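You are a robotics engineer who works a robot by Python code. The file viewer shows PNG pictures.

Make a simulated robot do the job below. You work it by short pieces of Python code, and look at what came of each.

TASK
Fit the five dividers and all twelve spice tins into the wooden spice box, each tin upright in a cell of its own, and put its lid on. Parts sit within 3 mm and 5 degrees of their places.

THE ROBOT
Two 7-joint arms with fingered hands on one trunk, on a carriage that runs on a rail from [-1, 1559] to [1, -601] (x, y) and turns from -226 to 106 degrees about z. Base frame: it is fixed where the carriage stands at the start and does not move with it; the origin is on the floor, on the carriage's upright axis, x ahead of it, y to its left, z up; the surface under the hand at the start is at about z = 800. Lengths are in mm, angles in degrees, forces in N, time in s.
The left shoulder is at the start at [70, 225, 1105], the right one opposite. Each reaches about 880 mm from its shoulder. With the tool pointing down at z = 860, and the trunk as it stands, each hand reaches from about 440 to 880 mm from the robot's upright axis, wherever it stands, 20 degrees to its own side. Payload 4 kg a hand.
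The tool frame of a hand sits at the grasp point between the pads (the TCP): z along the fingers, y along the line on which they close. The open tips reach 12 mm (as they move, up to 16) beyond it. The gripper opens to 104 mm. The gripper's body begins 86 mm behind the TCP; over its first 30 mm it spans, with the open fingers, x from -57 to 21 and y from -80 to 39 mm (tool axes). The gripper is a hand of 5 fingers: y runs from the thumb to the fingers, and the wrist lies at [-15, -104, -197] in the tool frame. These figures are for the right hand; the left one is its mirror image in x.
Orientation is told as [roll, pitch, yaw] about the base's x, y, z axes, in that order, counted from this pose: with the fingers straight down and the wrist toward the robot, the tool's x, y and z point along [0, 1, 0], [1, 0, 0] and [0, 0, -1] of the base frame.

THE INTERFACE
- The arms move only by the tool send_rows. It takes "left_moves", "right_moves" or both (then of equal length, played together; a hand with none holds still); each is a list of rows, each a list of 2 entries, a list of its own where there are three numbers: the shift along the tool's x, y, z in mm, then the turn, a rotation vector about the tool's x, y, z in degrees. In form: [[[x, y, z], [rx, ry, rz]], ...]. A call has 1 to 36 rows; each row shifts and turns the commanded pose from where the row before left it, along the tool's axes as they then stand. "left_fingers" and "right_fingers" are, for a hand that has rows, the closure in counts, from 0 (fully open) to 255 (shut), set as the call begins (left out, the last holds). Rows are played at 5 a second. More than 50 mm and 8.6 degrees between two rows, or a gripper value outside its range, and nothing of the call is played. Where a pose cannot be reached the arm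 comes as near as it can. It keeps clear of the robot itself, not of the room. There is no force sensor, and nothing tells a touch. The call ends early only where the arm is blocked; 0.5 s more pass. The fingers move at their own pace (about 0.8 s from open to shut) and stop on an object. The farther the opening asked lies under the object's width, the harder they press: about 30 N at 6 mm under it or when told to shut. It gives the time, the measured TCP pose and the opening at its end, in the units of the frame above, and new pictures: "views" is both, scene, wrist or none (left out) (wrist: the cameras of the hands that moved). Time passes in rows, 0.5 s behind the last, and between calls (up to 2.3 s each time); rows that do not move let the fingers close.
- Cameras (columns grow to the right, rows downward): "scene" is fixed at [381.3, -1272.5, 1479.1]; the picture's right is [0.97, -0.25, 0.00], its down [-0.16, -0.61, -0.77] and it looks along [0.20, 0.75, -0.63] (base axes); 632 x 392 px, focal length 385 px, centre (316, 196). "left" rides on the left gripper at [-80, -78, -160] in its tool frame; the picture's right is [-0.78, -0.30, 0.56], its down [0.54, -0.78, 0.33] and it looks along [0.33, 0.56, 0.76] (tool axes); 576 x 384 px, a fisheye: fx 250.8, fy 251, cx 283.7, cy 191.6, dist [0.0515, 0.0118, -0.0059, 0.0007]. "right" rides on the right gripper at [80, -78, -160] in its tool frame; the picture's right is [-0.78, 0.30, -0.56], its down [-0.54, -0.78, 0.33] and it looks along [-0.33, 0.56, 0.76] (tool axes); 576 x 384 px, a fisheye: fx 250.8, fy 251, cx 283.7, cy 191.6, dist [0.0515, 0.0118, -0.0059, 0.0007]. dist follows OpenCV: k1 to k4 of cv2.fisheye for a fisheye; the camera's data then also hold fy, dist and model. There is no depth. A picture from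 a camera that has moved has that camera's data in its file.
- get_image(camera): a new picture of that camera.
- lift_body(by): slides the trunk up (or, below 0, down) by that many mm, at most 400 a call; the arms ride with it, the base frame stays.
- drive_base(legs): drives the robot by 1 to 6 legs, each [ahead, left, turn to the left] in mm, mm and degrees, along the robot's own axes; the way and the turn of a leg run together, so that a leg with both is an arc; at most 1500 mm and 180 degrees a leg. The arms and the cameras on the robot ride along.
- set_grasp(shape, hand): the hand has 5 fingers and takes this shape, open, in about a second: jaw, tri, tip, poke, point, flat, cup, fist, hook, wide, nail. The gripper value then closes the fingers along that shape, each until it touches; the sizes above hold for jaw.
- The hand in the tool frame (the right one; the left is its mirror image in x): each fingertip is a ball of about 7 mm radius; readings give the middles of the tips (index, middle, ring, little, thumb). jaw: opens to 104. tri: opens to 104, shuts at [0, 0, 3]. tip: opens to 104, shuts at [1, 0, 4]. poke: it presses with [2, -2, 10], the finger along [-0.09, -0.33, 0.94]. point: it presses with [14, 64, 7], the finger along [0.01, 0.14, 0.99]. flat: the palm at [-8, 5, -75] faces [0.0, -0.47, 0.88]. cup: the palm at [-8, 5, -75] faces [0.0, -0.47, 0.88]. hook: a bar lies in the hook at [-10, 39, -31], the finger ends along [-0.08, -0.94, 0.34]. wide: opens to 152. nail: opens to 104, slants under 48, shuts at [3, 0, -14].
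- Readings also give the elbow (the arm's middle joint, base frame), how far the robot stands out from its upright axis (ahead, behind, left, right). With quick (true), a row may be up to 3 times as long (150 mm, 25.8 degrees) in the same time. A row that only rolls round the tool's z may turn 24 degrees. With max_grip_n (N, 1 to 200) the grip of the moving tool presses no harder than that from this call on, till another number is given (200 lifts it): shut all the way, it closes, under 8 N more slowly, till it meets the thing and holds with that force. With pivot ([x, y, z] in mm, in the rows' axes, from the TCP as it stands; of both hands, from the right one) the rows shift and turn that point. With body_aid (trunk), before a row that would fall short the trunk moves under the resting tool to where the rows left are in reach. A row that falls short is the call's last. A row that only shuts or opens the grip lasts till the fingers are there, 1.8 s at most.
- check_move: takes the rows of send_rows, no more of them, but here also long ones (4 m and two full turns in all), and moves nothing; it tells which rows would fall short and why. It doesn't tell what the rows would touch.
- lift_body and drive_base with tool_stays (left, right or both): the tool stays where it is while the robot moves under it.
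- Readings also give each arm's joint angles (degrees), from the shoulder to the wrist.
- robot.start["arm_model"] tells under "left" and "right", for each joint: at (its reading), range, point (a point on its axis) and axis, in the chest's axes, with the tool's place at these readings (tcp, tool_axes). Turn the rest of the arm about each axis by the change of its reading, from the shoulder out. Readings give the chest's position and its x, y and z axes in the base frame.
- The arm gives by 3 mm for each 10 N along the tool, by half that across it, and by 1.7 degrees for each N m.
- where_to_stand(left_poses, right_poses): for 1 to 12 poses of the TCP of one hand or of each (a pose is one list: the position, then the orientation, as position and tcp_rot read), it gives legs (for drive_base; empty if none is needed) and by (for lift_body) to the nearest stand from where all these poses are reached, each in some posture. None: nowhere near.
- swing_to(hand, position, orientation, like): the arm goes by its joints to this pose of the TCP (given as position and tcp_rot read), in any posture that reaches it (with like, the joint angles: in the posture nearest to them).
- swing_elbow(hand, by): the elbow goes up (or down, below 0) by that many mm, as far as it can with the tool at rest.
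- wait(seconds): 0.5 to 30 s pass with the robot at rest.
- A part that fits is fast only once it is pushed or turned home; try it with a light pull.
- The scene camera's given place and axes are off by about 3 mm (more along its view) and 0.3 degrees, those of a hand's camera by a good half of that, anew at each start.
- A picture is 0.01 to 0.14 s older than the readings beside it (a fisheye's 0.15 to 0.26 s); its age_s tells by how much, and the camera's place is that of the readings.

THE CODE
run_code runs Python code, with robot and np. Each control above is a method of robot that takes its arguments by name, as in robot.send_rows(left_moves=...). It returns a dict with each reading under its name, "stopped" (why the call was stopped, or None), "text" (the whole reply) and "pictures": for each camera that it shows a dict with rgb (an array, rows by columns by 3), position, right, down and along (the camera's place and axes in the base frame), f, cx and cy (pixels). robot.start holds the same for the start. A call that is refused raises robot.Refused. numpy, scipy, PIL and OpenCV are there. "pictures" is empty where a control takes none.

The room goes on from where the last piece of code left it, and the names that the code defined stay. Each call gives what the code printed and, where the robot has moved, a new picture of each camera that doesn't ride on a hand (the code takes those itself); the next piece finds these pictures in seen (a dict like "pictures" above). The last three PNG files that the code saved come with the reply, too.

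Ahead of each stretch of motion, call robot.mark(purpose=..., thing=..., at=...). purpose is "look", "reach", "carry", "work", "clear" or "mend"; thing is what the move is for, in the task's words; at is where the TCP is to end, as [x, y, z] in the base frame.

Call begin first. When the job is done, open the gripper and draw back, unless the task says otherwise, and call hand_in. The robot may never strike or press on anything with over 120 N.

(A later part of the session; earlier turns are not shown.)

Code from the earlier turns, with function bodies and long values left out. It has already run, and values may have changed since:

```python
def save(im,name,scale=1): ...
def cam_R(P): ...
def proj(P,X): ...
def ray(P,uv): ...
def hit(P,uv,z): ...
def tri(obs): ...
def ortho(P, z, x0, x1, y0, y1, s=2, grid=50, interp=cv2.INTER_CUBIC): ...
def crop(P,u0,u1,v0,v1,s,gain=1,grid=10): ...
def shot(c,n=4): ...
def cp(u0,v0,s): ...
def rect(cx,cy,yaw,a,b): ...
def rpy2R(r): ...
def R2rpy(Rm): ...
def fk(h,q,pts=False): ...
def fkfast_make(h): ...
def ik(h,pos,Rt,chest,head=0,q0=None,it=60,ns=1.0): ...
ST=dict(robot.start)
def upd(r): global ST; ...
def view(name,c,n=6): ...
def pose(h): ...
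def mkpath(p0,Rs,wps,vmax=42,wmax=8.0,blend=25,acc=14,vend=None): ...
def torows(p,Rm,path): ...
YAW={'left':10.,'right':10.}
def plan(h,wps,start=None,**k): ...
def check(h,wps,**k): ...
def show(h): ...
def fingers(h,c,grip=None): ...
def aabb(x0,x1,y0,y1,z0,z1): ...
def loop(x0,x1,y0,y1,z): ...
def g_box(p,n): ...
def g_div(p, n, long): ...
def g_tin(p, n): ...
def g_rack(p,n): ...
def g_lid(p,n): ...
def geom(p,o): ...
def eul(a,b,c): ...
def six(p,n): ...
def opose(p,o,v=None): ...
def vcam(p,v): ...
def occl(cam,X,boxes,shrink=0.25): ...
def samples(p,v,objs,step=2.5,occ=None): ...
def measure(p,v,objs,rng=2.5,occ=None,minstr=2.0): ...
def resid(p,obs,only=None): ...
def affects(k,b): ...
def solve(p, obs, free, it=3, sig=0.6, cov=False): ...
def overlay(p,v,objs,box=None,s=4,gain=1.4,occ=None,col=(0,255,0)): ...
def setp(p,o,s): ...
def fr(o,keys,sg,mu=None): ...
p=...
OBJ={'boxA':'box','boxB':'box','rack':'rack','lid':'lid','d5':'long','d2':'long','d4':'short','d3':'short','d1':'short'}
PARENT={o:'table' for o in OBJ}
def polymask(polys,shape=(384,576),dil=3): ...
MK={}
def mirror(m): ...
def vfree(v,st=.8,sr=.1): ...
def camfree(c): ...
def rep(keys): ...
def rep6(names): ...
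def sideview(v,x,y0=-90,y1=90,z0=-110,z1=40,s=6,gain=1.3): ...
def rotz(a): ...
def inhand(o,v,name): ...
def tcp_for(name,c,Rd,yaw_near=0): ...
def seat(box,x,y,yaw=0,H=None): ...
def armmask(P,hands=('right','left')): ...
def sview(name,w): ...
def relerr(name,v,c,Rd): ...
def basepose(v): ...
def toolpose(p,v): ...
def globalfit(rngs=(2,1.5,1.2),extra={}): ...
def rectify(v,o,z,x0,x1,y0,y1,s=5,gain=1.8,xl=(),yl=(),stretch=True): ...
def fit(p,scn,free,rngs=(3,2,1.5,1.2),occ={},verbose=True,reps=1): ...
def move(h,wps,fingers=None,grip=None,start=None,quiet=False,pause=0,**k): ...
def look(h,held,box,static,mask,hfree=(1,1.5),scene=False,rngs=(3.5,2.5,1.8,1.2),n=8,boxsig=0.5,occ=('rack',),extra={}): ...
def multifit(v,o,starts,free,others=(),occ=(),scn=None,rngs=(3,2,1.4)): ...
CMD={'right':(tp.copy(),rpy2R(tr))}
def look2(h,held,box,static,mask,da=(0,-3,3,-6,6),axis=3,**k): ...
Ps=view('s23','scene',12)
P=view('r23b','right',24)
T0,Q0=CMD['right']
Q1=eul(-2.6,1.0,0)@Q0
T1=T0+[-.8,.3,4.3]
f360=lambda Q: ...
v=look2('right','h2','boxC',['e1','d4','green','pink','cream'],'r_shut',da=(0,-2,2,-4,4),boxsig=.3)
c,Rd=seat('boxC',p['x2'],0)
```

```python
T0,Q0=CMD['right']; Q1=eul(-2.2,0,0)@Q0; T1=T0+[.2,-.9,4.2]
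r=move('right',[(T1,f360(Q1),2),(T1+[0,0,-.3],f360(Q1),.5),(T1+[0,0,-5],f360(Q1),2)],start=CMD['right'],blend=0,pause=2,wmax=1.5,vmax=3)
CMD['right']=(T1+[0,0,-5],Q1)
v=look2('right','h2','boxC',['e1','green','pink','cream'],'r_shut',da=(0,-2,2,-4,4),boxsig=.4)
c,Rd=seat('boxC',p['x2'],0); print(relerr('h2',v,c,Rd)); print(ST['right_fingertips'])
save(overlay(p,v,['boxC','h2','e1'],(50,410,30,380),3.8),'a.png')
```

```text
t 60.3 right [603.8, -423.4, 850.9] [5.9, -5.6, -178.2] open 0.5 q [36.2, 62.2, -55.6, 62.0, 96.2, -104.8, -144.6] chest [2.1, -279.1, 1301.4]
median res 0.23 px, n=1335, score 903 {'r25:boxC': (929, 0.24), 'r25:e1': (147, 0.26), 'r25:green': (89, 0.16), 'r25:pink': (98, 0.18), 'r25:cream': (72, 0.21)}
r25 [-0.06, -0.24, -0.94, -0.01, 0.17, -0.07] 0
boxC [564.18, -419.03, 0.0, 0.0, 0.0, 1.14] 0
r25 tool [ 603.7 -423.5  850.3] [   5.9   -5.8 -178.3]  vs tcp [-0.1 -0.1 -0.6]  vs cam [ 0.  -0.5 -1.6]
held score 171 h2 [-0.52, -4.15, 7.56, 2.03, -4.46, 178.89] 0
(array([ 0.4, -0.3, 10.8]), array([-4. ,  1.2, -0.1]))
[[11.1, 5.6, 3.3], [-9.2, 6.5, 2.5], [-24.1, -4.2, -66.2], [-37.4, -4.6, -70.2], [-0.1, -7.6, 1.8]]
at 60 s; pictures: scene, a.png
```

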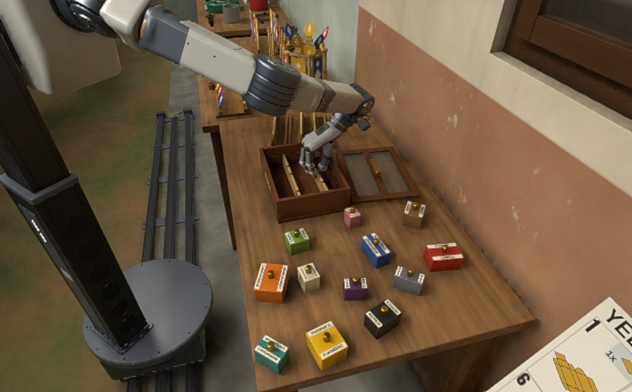

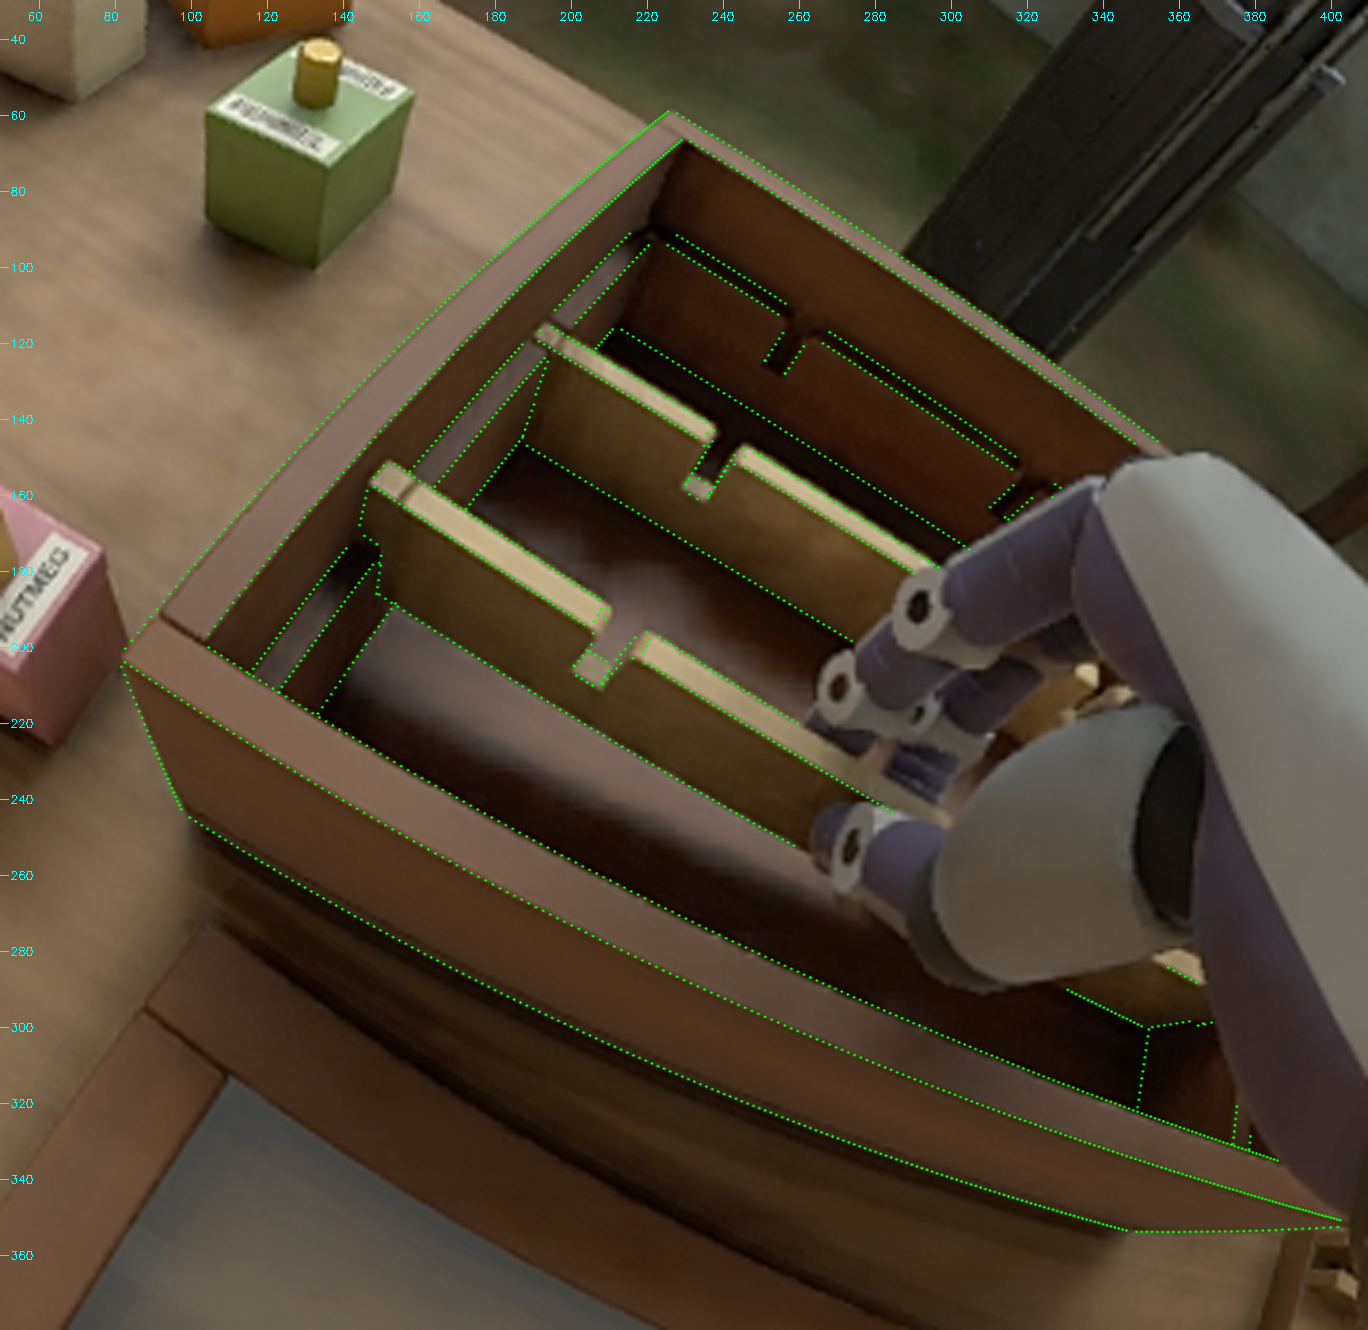

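```python
T0,Q0=CMD['right']; Q1=eul(2.9,-.8,0)@Q0; T1=T0+[-.2,.8,5.5]; Q2=eul(1.1,0,0)@Q1
r=move('right',[(T1,f360(Q1),2),(T1+[0,0,-.3],f360(Q1),.5),(T1+[0,-.2,-6],f360(Q2),2)],start=CMD['right'],blend=0,pause=2,wmax=1.5,vmax=3)
CMD['right']=(T1+[0,-.2,-6],Q2)
v=look2('right','h2','boxC',['e1','green','pink','cream'],'r_shut',da=(0,-2,2,-4,4),boxsig=.4)
c,Rd=seat('boxC',p['x2'],0); print(relerr('h2',v,c,Rd)); print(ST['right_fingertips'])
save(overlay(p,v,['boxC','h2','e1'],(50,410,30,380),3.8),'a.png')
```

```text
t 62.2 right [603.6, -423.2, 850.7] [2.3, -4.9, -177.9] open 0.0 q [34.4, 63.8, -54.2, 63.2, 98.3, -102.7, -147.1] chest [1.9, -279.1, 1301.4]
median res 0.26 px, n=1362, score 886 {'r26:boxC': (962, 0.27), 'r26:e1': (149, 0.3), 'r26:green': (94, 0.17), 'r26:pink': (102, 0.23), 'r26:cream': (55, 0.2)}
r26 [-0.31, -0.48, -0.62, 0.06, 0.09, -0.09] 0
boxC [564.08, -419.05, 0.0, 0.0, 0.0, 1.13] 0
r26 tool [ 603.4 -423.4  850.1] [   2.3   -5.  -178. ]  vs tcp [-0.2 -0.2 -0.6]  vs cam [-0.5 -1.  -0.6]
held score 172 h2 [-0.5, -4.54, 7.12, -1.06, -4.88, 178.72] 0
(array([-0. , -0.3, 10.3]), array([-3.4,  0.1, -0.2]))
[[8.4, 6.6, 3.6], [-9.1, 5.5, 4.2], [-24.1, -4.2, -66.2], [-37.4, -4.6, -70.2], [1.1, -8.0, 1.7]]
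at 62 s; pictures: scene, a.png
```

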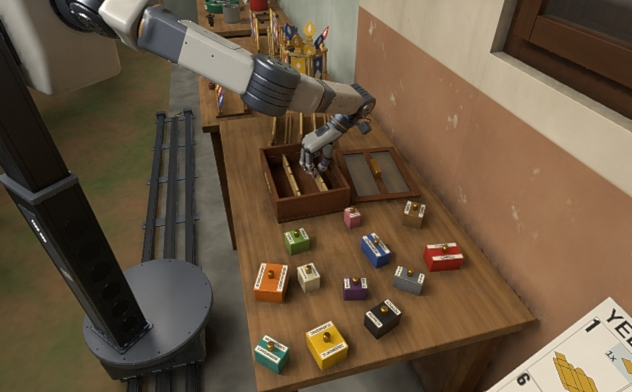

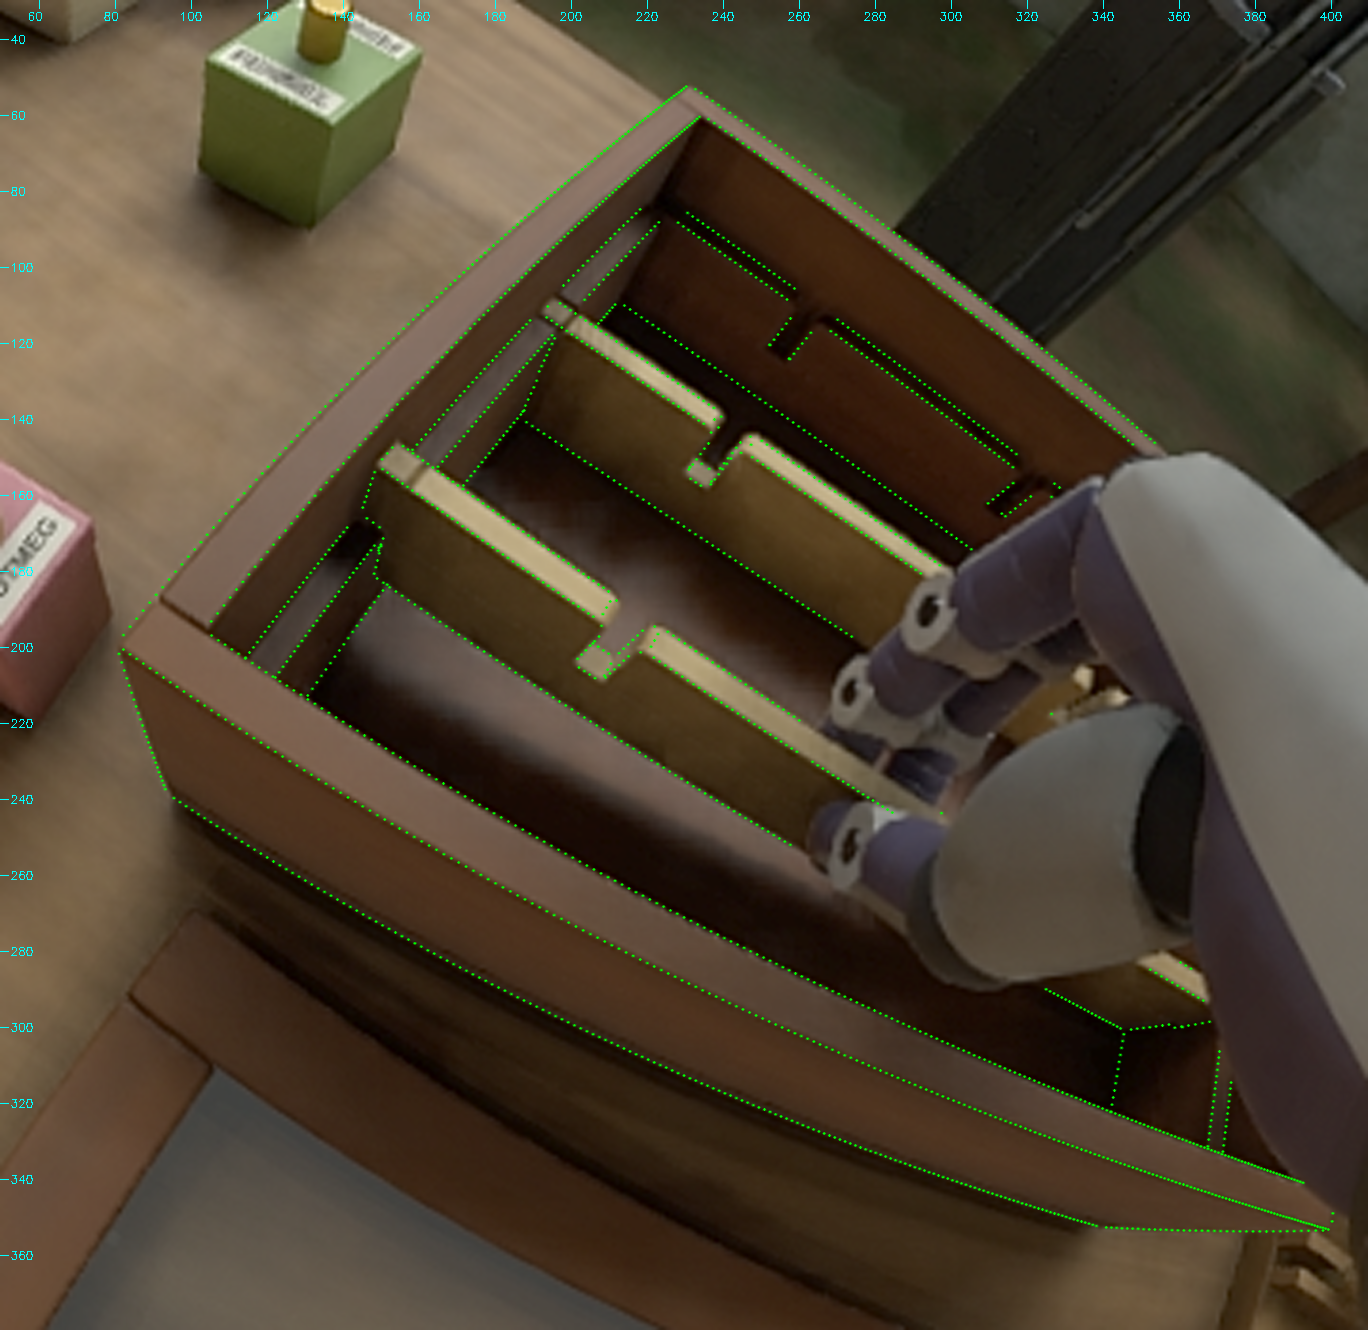

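```python
T0,Q0=CMD['right']; T1=T0+[0,1.3,3.0]
r=move('right',[(T1,f360(Q0),1.5)],start=CMD['right'],blend=0,pause=2,wmax=1.5,vmax=3)
CMD['right']=(T1,Q0)
v=look2('right','h2','boxC',['e1','green','pink','cream'],'r_shut',da=(0,-2,2,4),boxsig=.4)
c,Rd=seat('boxC',p['x2'],0); print(relerr('h2',v,c,Rd)); print(ST['right_fingertips'])
save(overlay(p,v,['boxC','h2','e1'],(50,410,30,380),3.8),'a.png')
```

```text
t 63.4 right [603.6, -422.1, 853.3] [1.9, -4.7, -177.5] open 0.0 q [34.3, 64.2, -54.0, 63.9, 98.4, -102.7, -147.2] chest [2.0, -279.3, 1301.4]
median res 0.26 px, n=1358, score 886 {'r27:boxC': (952, 0.27), 'r27:e1': (148, 0.26), 'r27:green': (93, 0.16), 'r27:pink': (107, 0.26), 'r27:cream': (58, 0.29)}
r27 [-0.7, -1.13, -1.06, -0.37, 0.21, -0.4] 0
boxC [563.91, -419.1, 0.0, 0.0, 0.0, 1.16] 0
r27 tool [ 603.1 -423.3  852.3] [   2.3   -5.  -177.9]  vs tcp [-0.5 -1.2 -1. ]  vs cam [-1.  -1.  -1.2]
held score 167 h2 [-0.42, -4.21, 7.16, 0.25, -4.79, 178.78] 0
(array([-0.2, -0.5, 12.7]), array([-2.1,  0.1, -0.1]))
[[8.4, 6.6, 3.6], [-9.3, 6.0, 3.4], [-24.1, -4.2, -66.2], [-37.4, -4.6, -70.2], [1.1, -8.0, 1.7]]
at 63 s; pictures: scene, a.png
```

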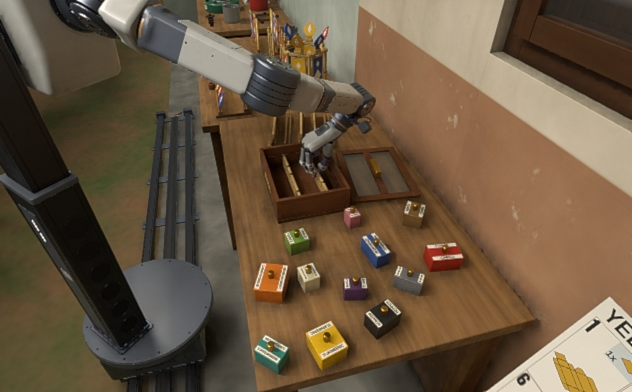

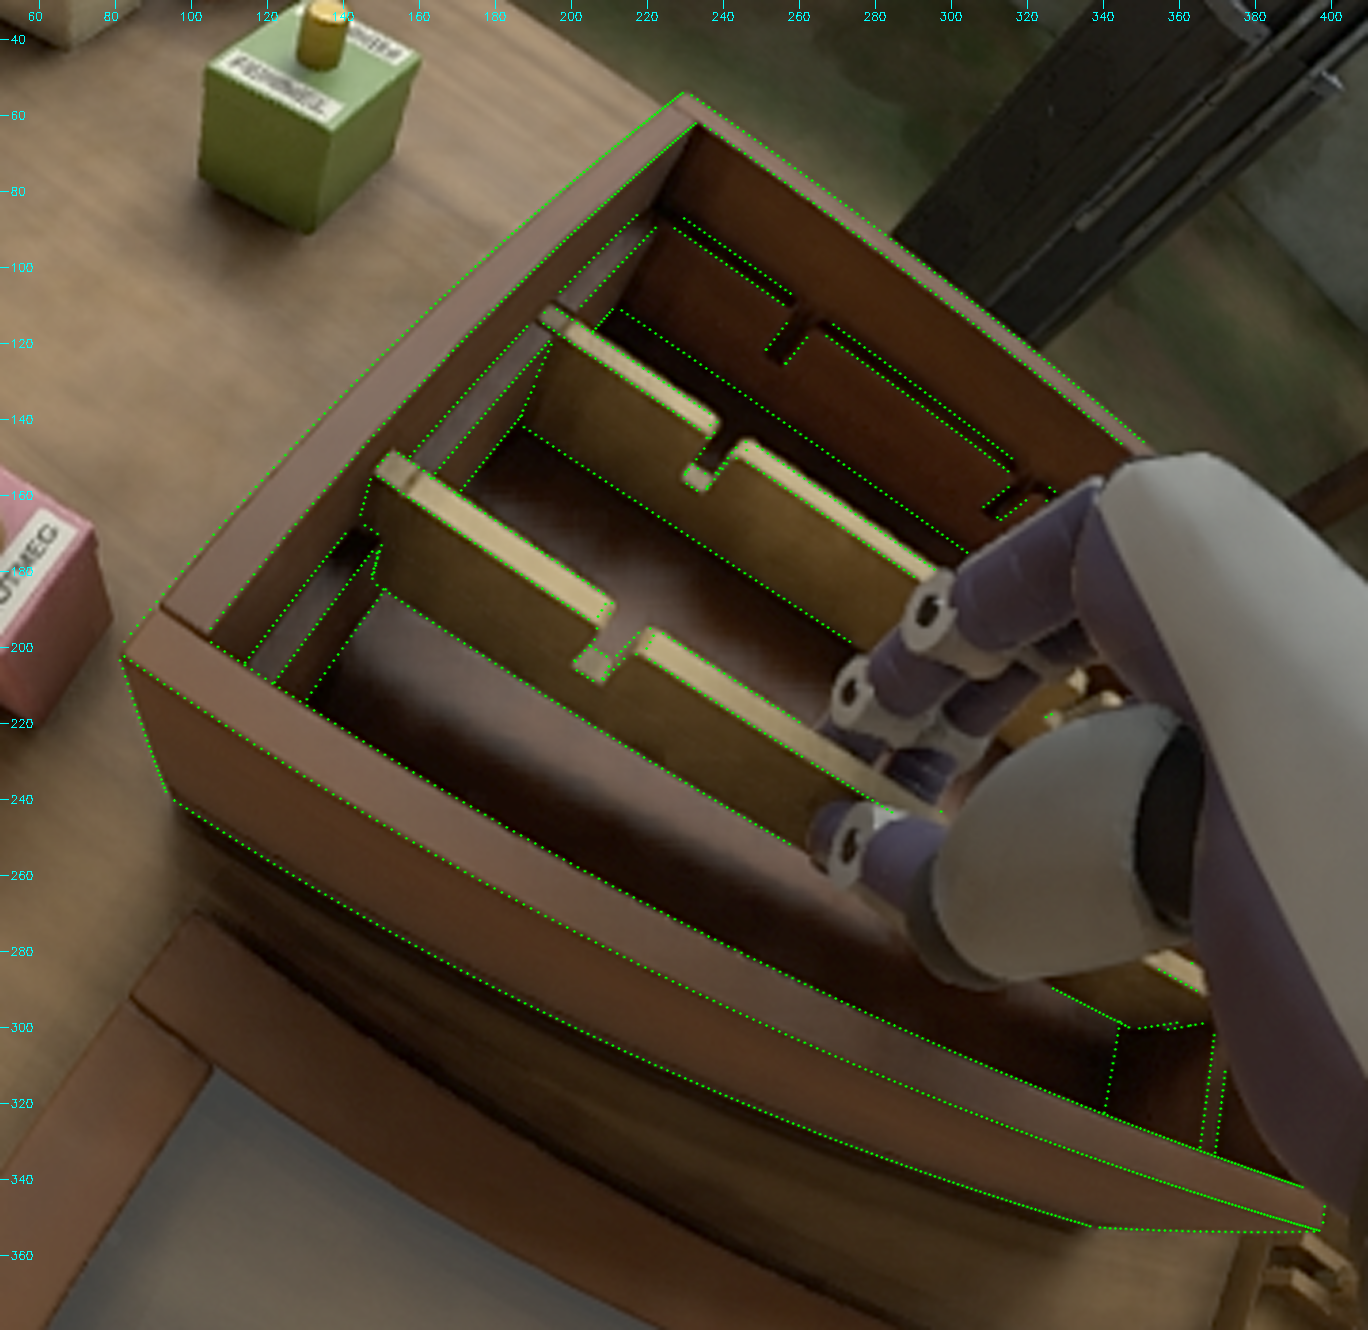

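```python
T0,Q0=CMD['right']; T1=T0+[0,1.1,1.0]
r=move('right',[(T1,f360(Q0),1.5)],start=CMD['right'],blend=0,pause=2,wmax=1.5,vmax=3)
CMD['right']=(T1,Q0)
v=look2('right','h2','boxC',['e1','green','pink','cream'],'r_shut',da=(0,-2,2,4),boxsig=.4)
c,Rd=seat('boxC',p['x2'],0); print(relerr('h2',v,c,Rd)); print(ST['right_fingertips'])
save(overlay(p,v,['boxC','h2','e1'],(50,410,30,380),3.8),'a.png')
```

```text
t 64.0 right [601.8, -421.2, 854.4] [1.9, -4.7, -177.4] open 0.0 q [34.4, 64.2, -54.0, 64.2, 98.4, -102.7, -147.0] chest [2.0, -279.6, 1301.3]
median res 0.26 px, n=1356, score 890 {'r28:boxC': (958, 0.27), 'r28:e1': (148, 0.28), 'r28:green': (92, 0.16), 'r28:pink': (104, 0.23), 'r28:cream': (54, 0.23)}
r28 [1.23, -1.42, -1.4, 0.02, 0.07, -0.05] 0
boxC [564.0, -419.06, 0.0, 0.0, 0.0, 1.14] 0
r28 tool [ 603.4 -422.4  853.4] [   1.9   -4.8 -177.5]  vs tcp [ 1.6 -1.2 -1. ]  vs cam [ 0.5 -1.8 -2.1]
held score 173 h2 [-0.4, -4.1, 7.11, 0.42, -4.85, 178.59] 0
(array([-0. ,  0.2, 13.7]), array([-1.5, -0.1,  0.1]))
[[8.4, 6.6, 3.6], [-9.3, 6.0, 3.4], [-24.1, -4.2, -66.2], [-37.4, -4.6, -70.2], [1.1, -8.0, 1.7]]
at 64 s; pictures: scene, a.png
```

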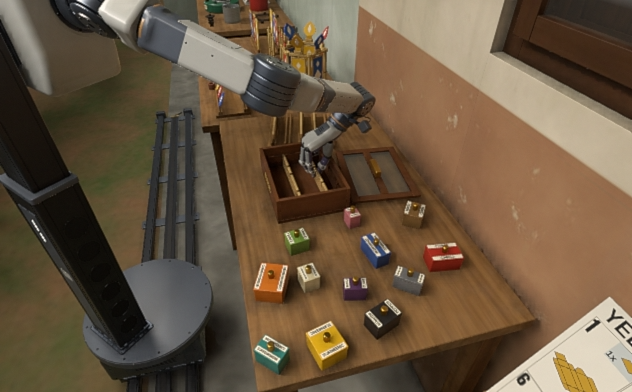

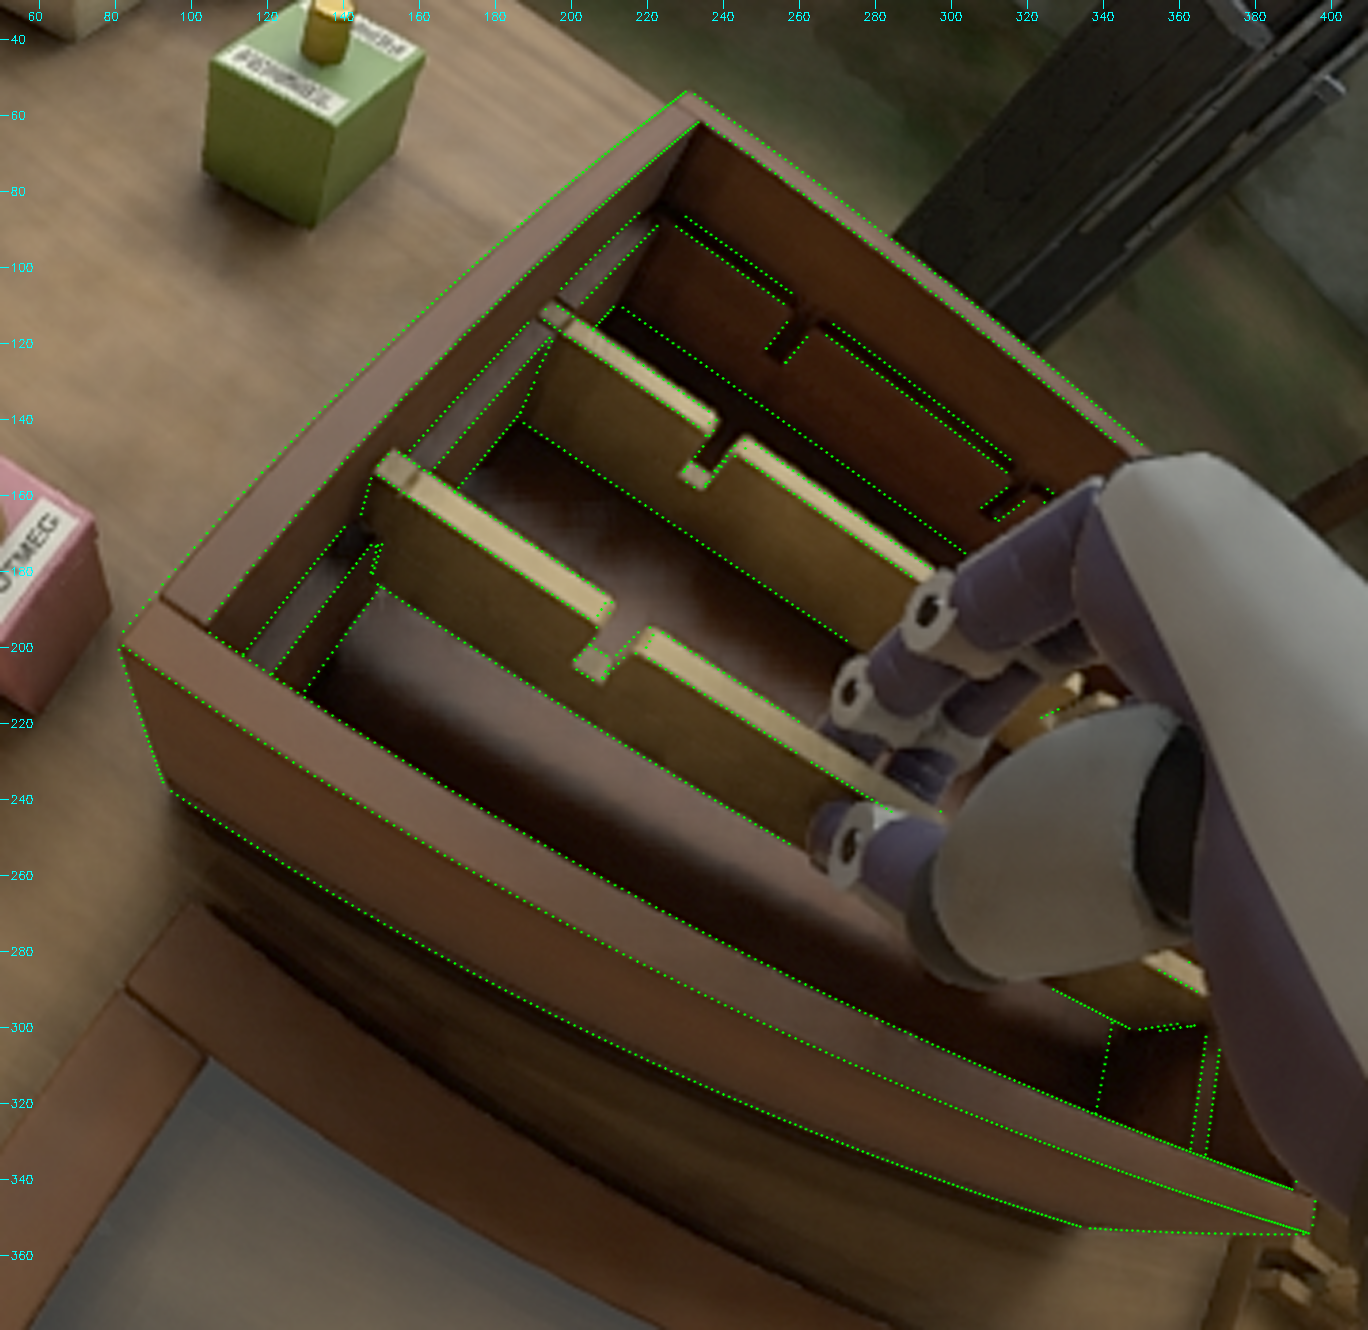

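```python
T0,Q0=CMD['right']; T1=T0+[0,.5,0]; Q1=eul(1.3,0,0)@Q0
r=move('right',[(T1,f360(Q1),1.5),(T1+[0,0,-3],f360(Q1),1.5)],start=CMD['right'],blend=0,pause=2,wmax=1.5,vmax=3)
CMD['right']=(T1+[0,0,-3],Q1)
v=look2('right','h2','boxC',['e1','green','pink','cream'],'r_shut',da=(0,-2,2,4),boxsig=.4)
c,Rd=seat('boxC',p['x2'],0); print(relerr('h2',v,c,Rd)); print(ST['right_fingertips'])
save(overlay(p,v,['boxC','h2','e1'],(50,410,30,380),3.8),'a.png')
```

```text
t 65.3 right [603.2, -420.8, 852.2] [1.0, -4.5, -177.4] open 0.0 q [33.9, 64.3, -53.7, 64.0, 98.8, -102.0, -147.9] chest [1.8, -279.8, 1301.4]
median res 0.25 px, n=1370, score 896 {'r29:boxC': (982, 0.27), 'r29:e1': (149, 0.26), 'r29:green': (96, 0.16), 'r29:pink': (104, 0.21), 'r29:cream': (39, 0.19)}
r29 [-0.35, -0.91, -1.2, 0.05, 0.07, -0.0] 0
boxC [564.1, -419.09, 0.0, 0.0, 0.0, 1.12] 0
r29 tool [ 603.5 -421.7  850.8] [   0.9   -4.5 -177.4]  vs tcp [ 0.3 -0.9 -1.4]  vs cam [-1.5 -0.9 -0.8]
held score 171 h2 [-0.4, -3.76, 7.26, 0.66, -4.83, 178.55] 0
(array([-0.1,  0.5, 11.4]), array([-0.3, -0.3,  0.1]))
[[8.4, 6.6, 3.6], [-9.3, 6.0, 3.4], [-24.1, -4.2, -66.2], [-37.4, -4.6, -70.2], [1.1, -8.0, 1.7]]
at 65 s; pictures: scene, a.png
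```

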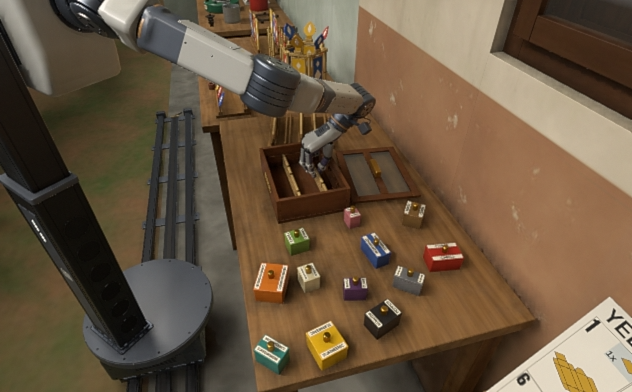

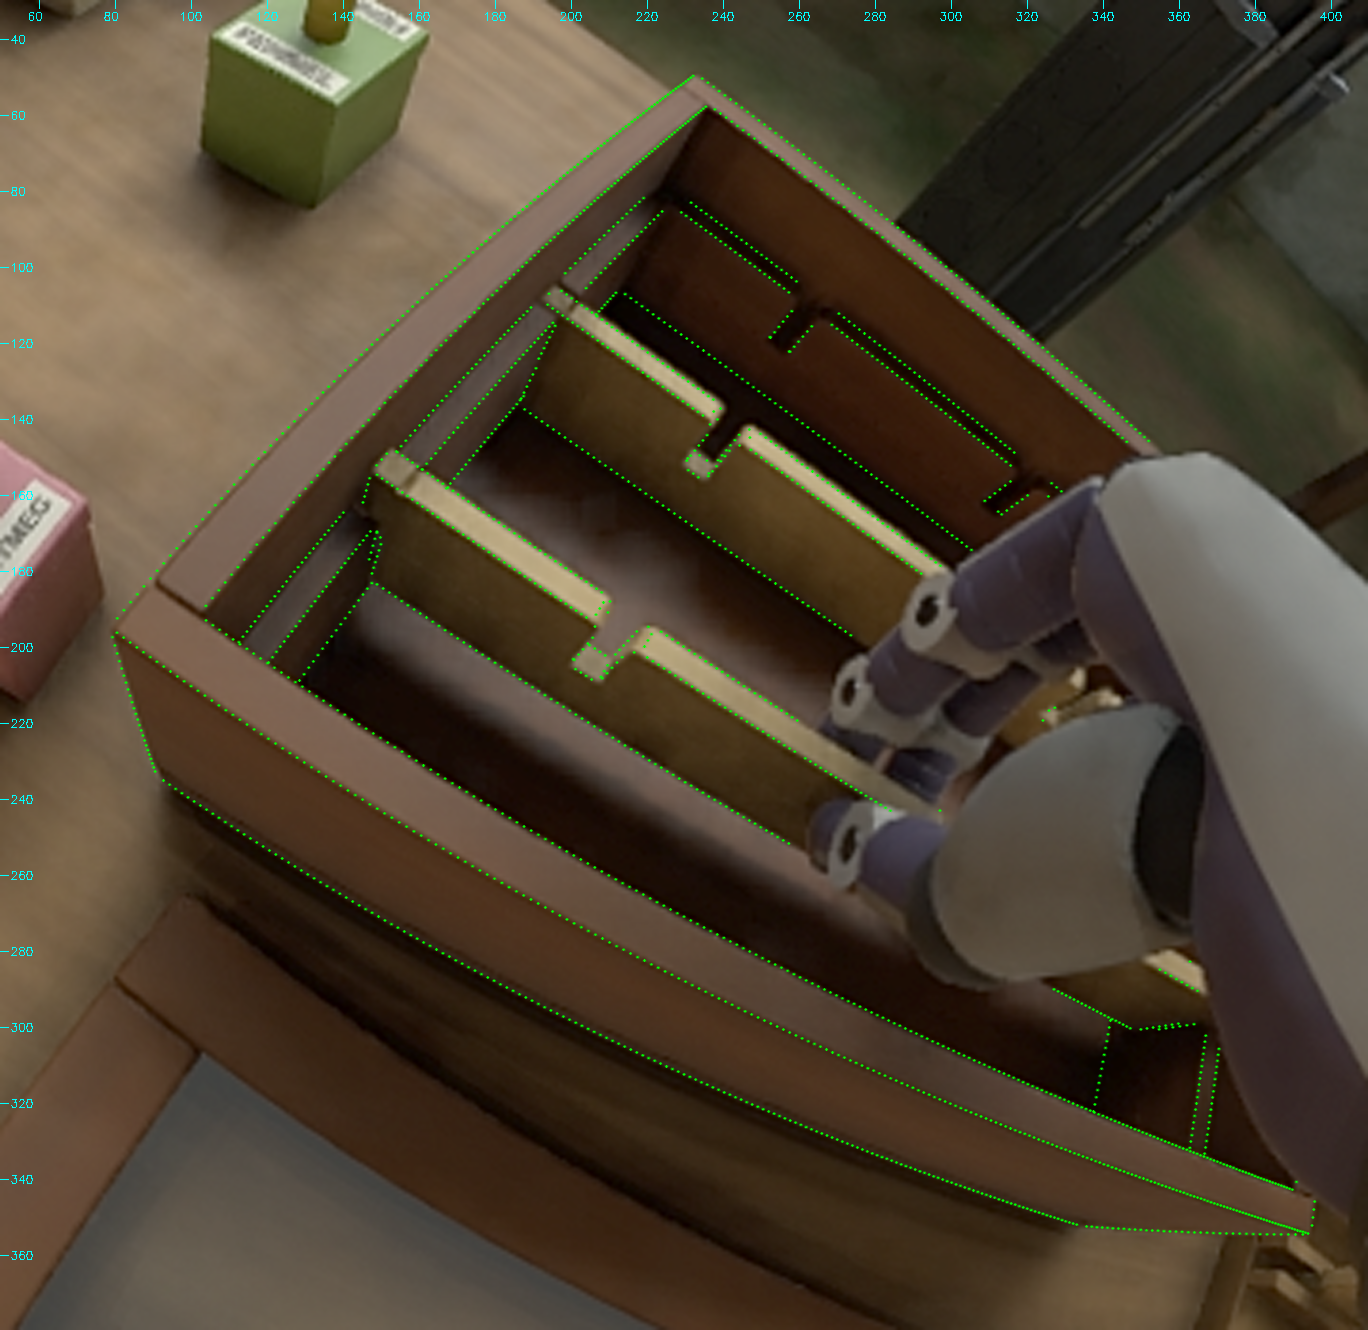

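```python
T0,Q0=CMD['right']; T1=T0+[0,-.9,-11]
r=move('right',[(T1,f360(Q0),4)],start=CMD['right'],blend=0,pause=1)
CMD['right']=(T1,Q0)
v=look2('right','h2','boxC',['e1','green','pink','cream'],'r_shut',da=(0,-2,2),boxsig=.4)
c,Rd=seat('boxC',p['x2'],0); print(relerr('h2',v,c,Rd))
save(overlay(p,v,['boxC','h2','e1'],(50,410,30,380),3.8),'a.png')
```

```text
t 66.3 right [602.8, -421.3, 841.3] [0.7, -4.5, -177.4] open 0.0 q [35.0, 63.8, -56.6, 62.6, 99.8, -100.4, -149.0] chest [0.3, -278.3, 1299.0]
median res 0.26 px, n=1368, score 878 {'r30:boxC': (980, 0.27), 'r30:e1': (157, 0.26), 'r30:green': (98, 0.17), 'r30:pink': (104, 0.25), 'r30:cream': (29, 0.14)}
r30 [0.16, -1.01, -1.33, -0.0, 0.12, -0.08] 0
boxC [564.15, -419.05, 0.0, 0.0, 0.0, 1.12] 0
r30 tool [ 603.3 -422.   839.7] [   0.7   -4.6 -177.5]  vs tcp [ 0.5 -0.7 -1.6]  vs cam [-0.4 -1.5 -0.8]
held score 138 h2 [-0.23, -3.81, 6.91, 0.99, -4.93, 178.55] 0
(array([-0.5,  0.2, -0.1]), array([ 0.2, -0.3, -0. ]))
at 66 s; pictures: scene, a.png
```

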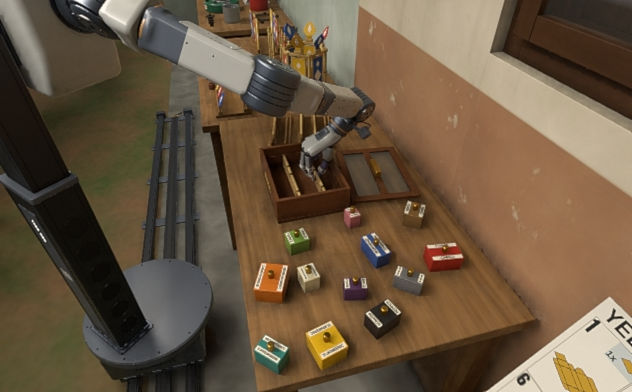

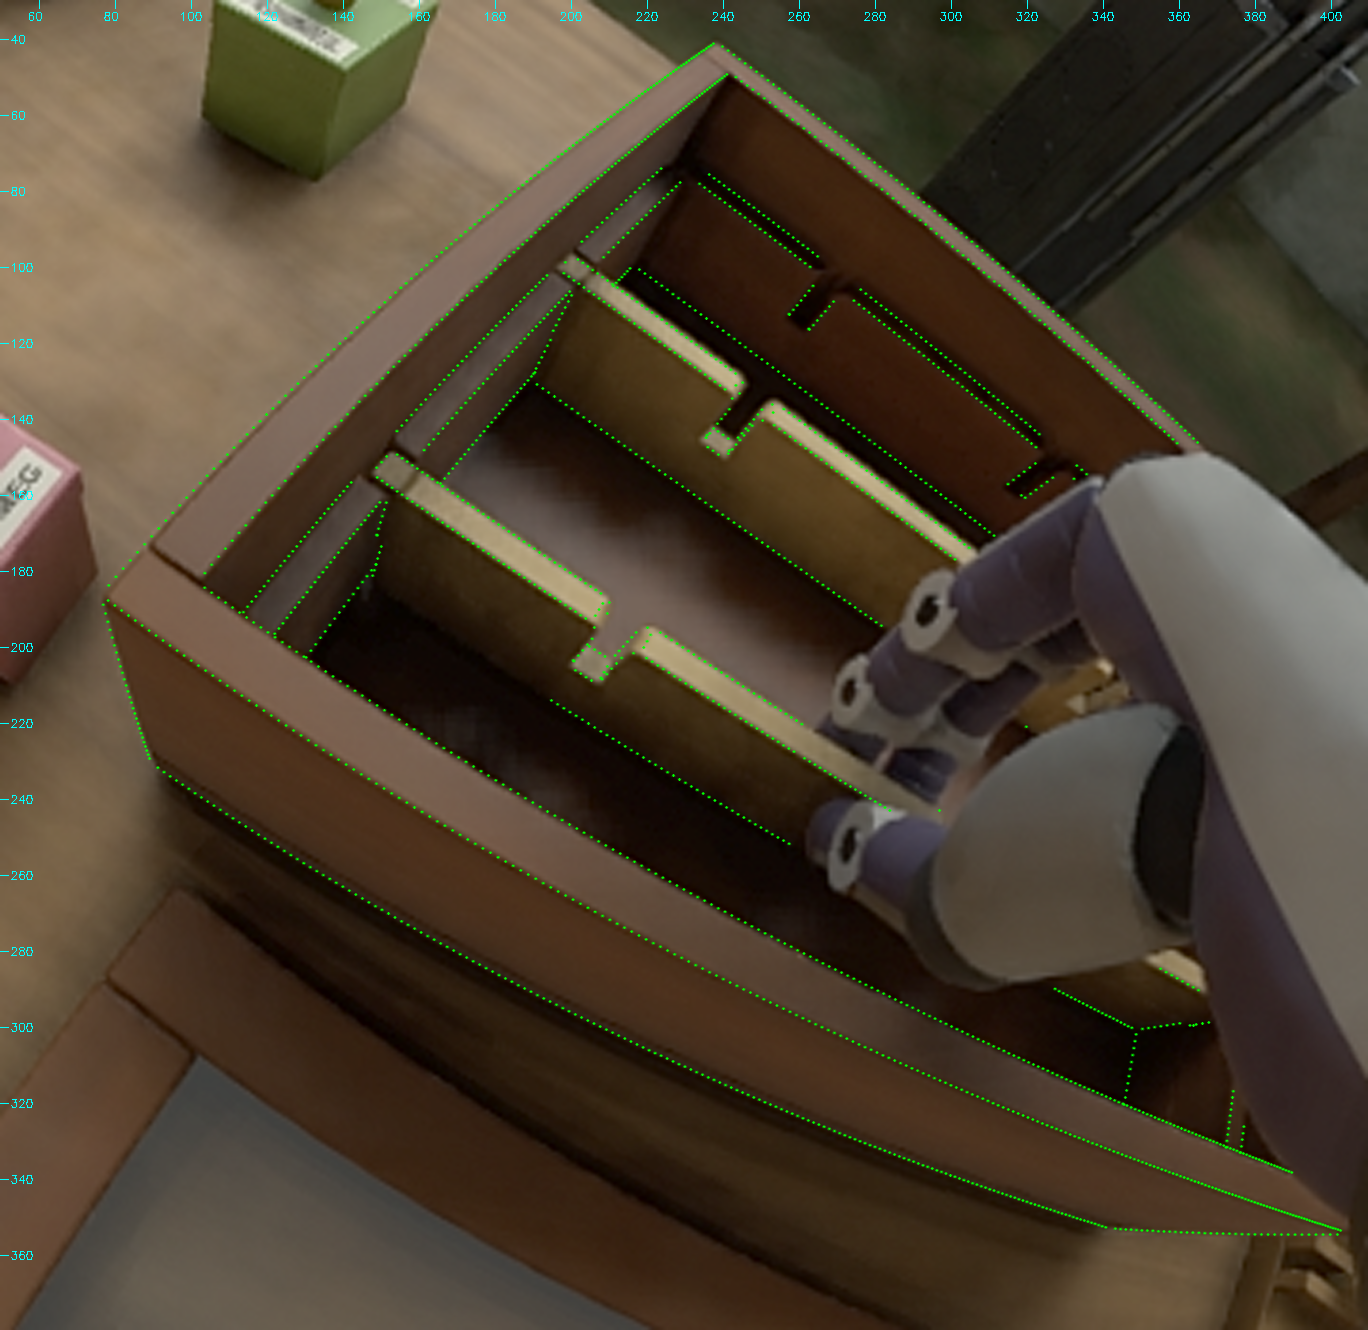

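```python
robot.mark(purpose='clear',thing='second long divider',at=[603,-422,900])
r=fingers('right',224)
OBJ['e2']='long'; PARENT['e2']='boxC'; setp(p,'e2',[p['x2'],0.2,0,0,0,0])
T0,Q0=CMD['right']; r0=f360(Q0)
c,Rd=opose(p,'d4'); g4=c+Rd@[3,0,-7.5]+[.5,-.1,0]; print(g4)
W=[(T0+[0,0,35],r0,16),(T0+[0,15,80],(0,0,172)),(g4+[-5,-25,72],(0,0,-5)),(g4+[0,0,28],(0,0,-13),25)]
r=check('right',W,start=CMD['right'],blend=15)
robot.mark(purpose='reach',thing='first short divider',at=[float(x) for x in g4.round(0)])
r=move('right',W,start=CMD['right'],blend=15,pause=2,fingers=218)
v=look('right',None,None,['d1','d3','d4','boxC'],'r_15',rngs=(4,3,2,1.3))
save(overlay(p,v,['boxC','d1','d3','d4'],occ=['rack']),'a.png')
```

```text
t 67.6 right [602.9, -421.4, 839.1] [0.7, -4.6, -177.4] open 12.9 q [35.0, 63.8, -56.6, 62.5, 99.7, -100.4, -149.0] chest [0.5, -278.2, 1299.0]
[[9.1, 12.5, 4.6], [-7.9, 14.6, 3.9], [-25.0, -5.9, -57.4], [-36.0, -8.1, -63.2], [-0.1, -14.8, 3.2]]
[ 675.8 -130.1  842. ]
30 rows: every row is in reach
right fingertips at the last pose, as now bent (base frame): [[691.0, -123.0, 868.0], [688.0, -140.0, 868.0], [664.0, -152.0, 929.0], [660.0, -163.0, 935.0], [661.0, -126.0, 869.0]]
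t 74.2 right [676.5, -129.5, 871.9] [-0.1, -0.2, -13.0] open 14.7 q [39.1, 38.2, -50.8, 84.5, 15.2, -87.3, 89.6] chest [1.0, -279.1, 1297.6]
median res 0.12 px, n=381, score 309 {'r31:d1': (36, 0.2), 'r31:d3': (194, 0.09), 'r31:d4': (91, 0.11), 'r31:boxC': (60, 0.22)}
r31 [0.14, 0.63, -1.07, 0.06, -0.01, -0.07] 0
r31 tool [ 676.6 -128.9  870.8] [ -0.   -0.2 -13.1]  vs tcp [ 0.1  0.6 -1.1]  vs cam [ 0.3  0.6 -1.1]
at 74 s; pictures: scene, a.png
```

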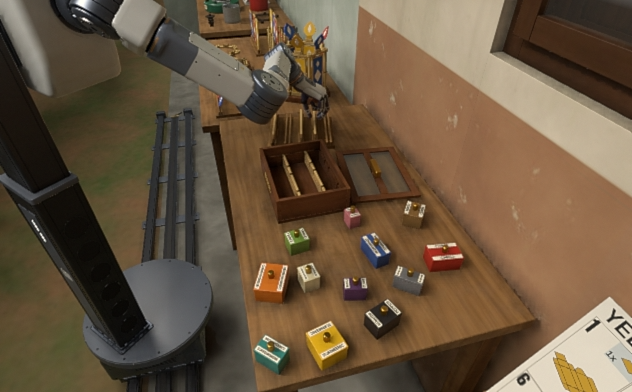

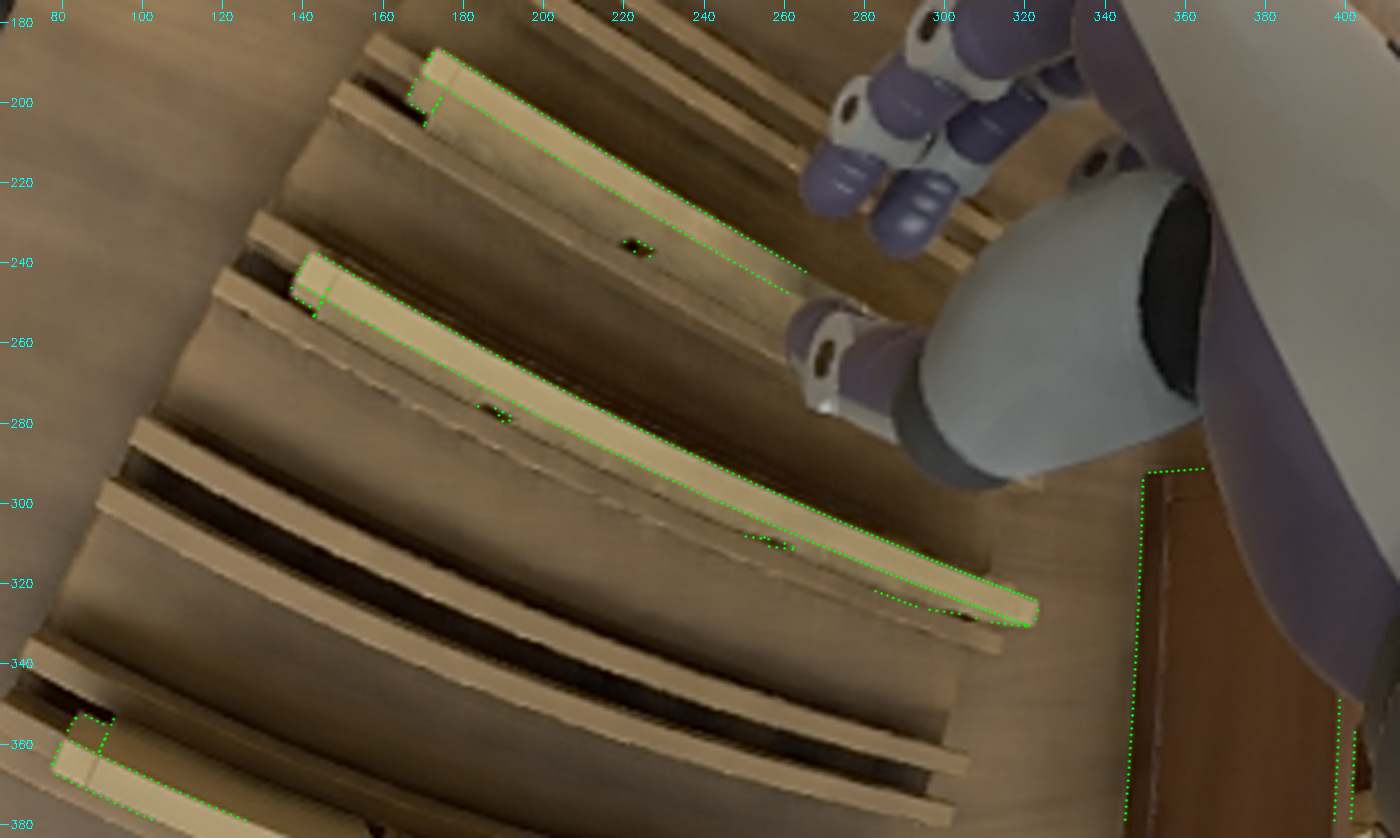

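```python
r=move('right',[(g4+[0,0,16],(0,0,-13),10),(g4,(0,0,-13),8)],start=toolpose(p,v),blend=5,fingers=218)
CMD['right']=(g4.copy(),rpy2R((0,0,-13)))
r=fingers('right',255,grip=200)
OBJ['h4']='short'; PARENT['h4']='hand'; setp(p,'h4',[-.4,3,7.5,-4,0,-90])
c,Rd=seat('boxC',0,p['y1']); tp,tr=tcp_for('h4',c,Rd,91); print(tp,tr)
W=[(g4+[0,0,30],(0,0,-13),14),(g4+[-5,-10,82],(0,0,-10)),(tp+[10,25,84],tr+[0,0,-8]),(tp+[0,0,70],tr,20)]
r=check('right',W,start=CMD['right'],blend=15)
robot.mark(purpose='carry',thing='first short divider',at=[float(x) for x in tp.round(0)])
r=move('right',W,start=CMD['right'],blend=15,pause=2)
v=look2('right','h4','boxC',['e1','e2','green','pink'],'r_shut',da=(0,-3,3),axis=5,rngs=(5,3.5,2.5,1.8,1.2),extra={**fr('e1','y',1),**fr('e2','y',1)})
c,Rd=seat('boxC',0,p['y1']); print(relerr('h4',v,c,Rd)); print(ST['right_fingertips']); rep6(['e1','e2'])
save(overlay(p,v,['boxC','h4','e1','e2']),'a.png'); save(overlay(p,'s'+v[1:],['boxC','h4','e1','e2'],(250,360,115,225),10),'b.png')
```

```text
t 75.4 right [674.7, -130.1, 843.0] [-0.2, -0.2, -13.0] open 14.7 q [38.1, 37.2, -52.7, 80.9, 14.1, -83.4, 91.3] chest [-0.2, -279.3, 1299.8]
t 76.7 right [674.7, -130.2, 843.2] [-0.1, -0.3, -13.0] open 1.0 q [38.1, 37.2, -52.7, 80.9, 14.1, -83.5, 91.3] chest [-0.3, -279.4, 1299.8]
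[[6.6, 7.4, 3.3], [-8.1, 6.4, 3.5], [-24.2, -7.0, -60.1], [-36.1, -6.7, -66.3], [0.3, -8.1, 2.2]]
[ 566.1 -365.1  839.1] [-0.  -4.  91.1]
19 rows: every row is in reach
right fingertips at the last pose, as now bent (base frame): [[559.0, -359.0, 906.0], [574.0, -358.0, 906.0], [592.0, -376.0, 969.0], [603.0, -377.0, 975.0], [567.0, -374.0, 907.0]]
t 81.2 right [567.9, -365.2, 911.4] [0.0, -4.2, 91.4] open 0.3 q [28.6, 96.5, -71.7, 103.8, 149.0, -27.4, -92.7] chest [-0.4, -279.3, 1300.0]
median res 0.30 px, n=1096, score 563 {'r32:boxC': (747, 0.34), 'r32:e1': (206, 0.28), 'r32:e2': (143, 0.14)}
r32 [-0.93, -0.9, -0.66, 0.1, 0.1, -0.03] 0
boxC [564.25, -418.96, 0.0, 0.0, 0.0, 1.17] 0
r32 tool [ 566.7 -365.7  910.4] [ 0.1 -4.3 91.3]  vs tcp [-1.2 -0.5 -1. ]  vs cam [-0.5 -1.6 -0.1]
held score 120 h4 [-0.36, 3.25, 8.45, -3.8, -0.18, -89.76] 0
(array([ 0.3, -0.8, 72.2]), array([ 0.5, -0.1,  0.4]))
[[8.2, 6.3, 3.3], [-8.2, 8.2, 2.8], [-25.0, -4.1, -66.2], [-36.3, -4.6, -70.4], [0.3, -8.1, 2.2]]
e1 [-27.93, -0.82, 0.0, 0.06, -0.02, -0.03] 0
e2 [40.24, 0.81, 0.0, 0.0, 0.0, 0.0] 0
at 81 s; pictures: scene, a.png, b.png
```

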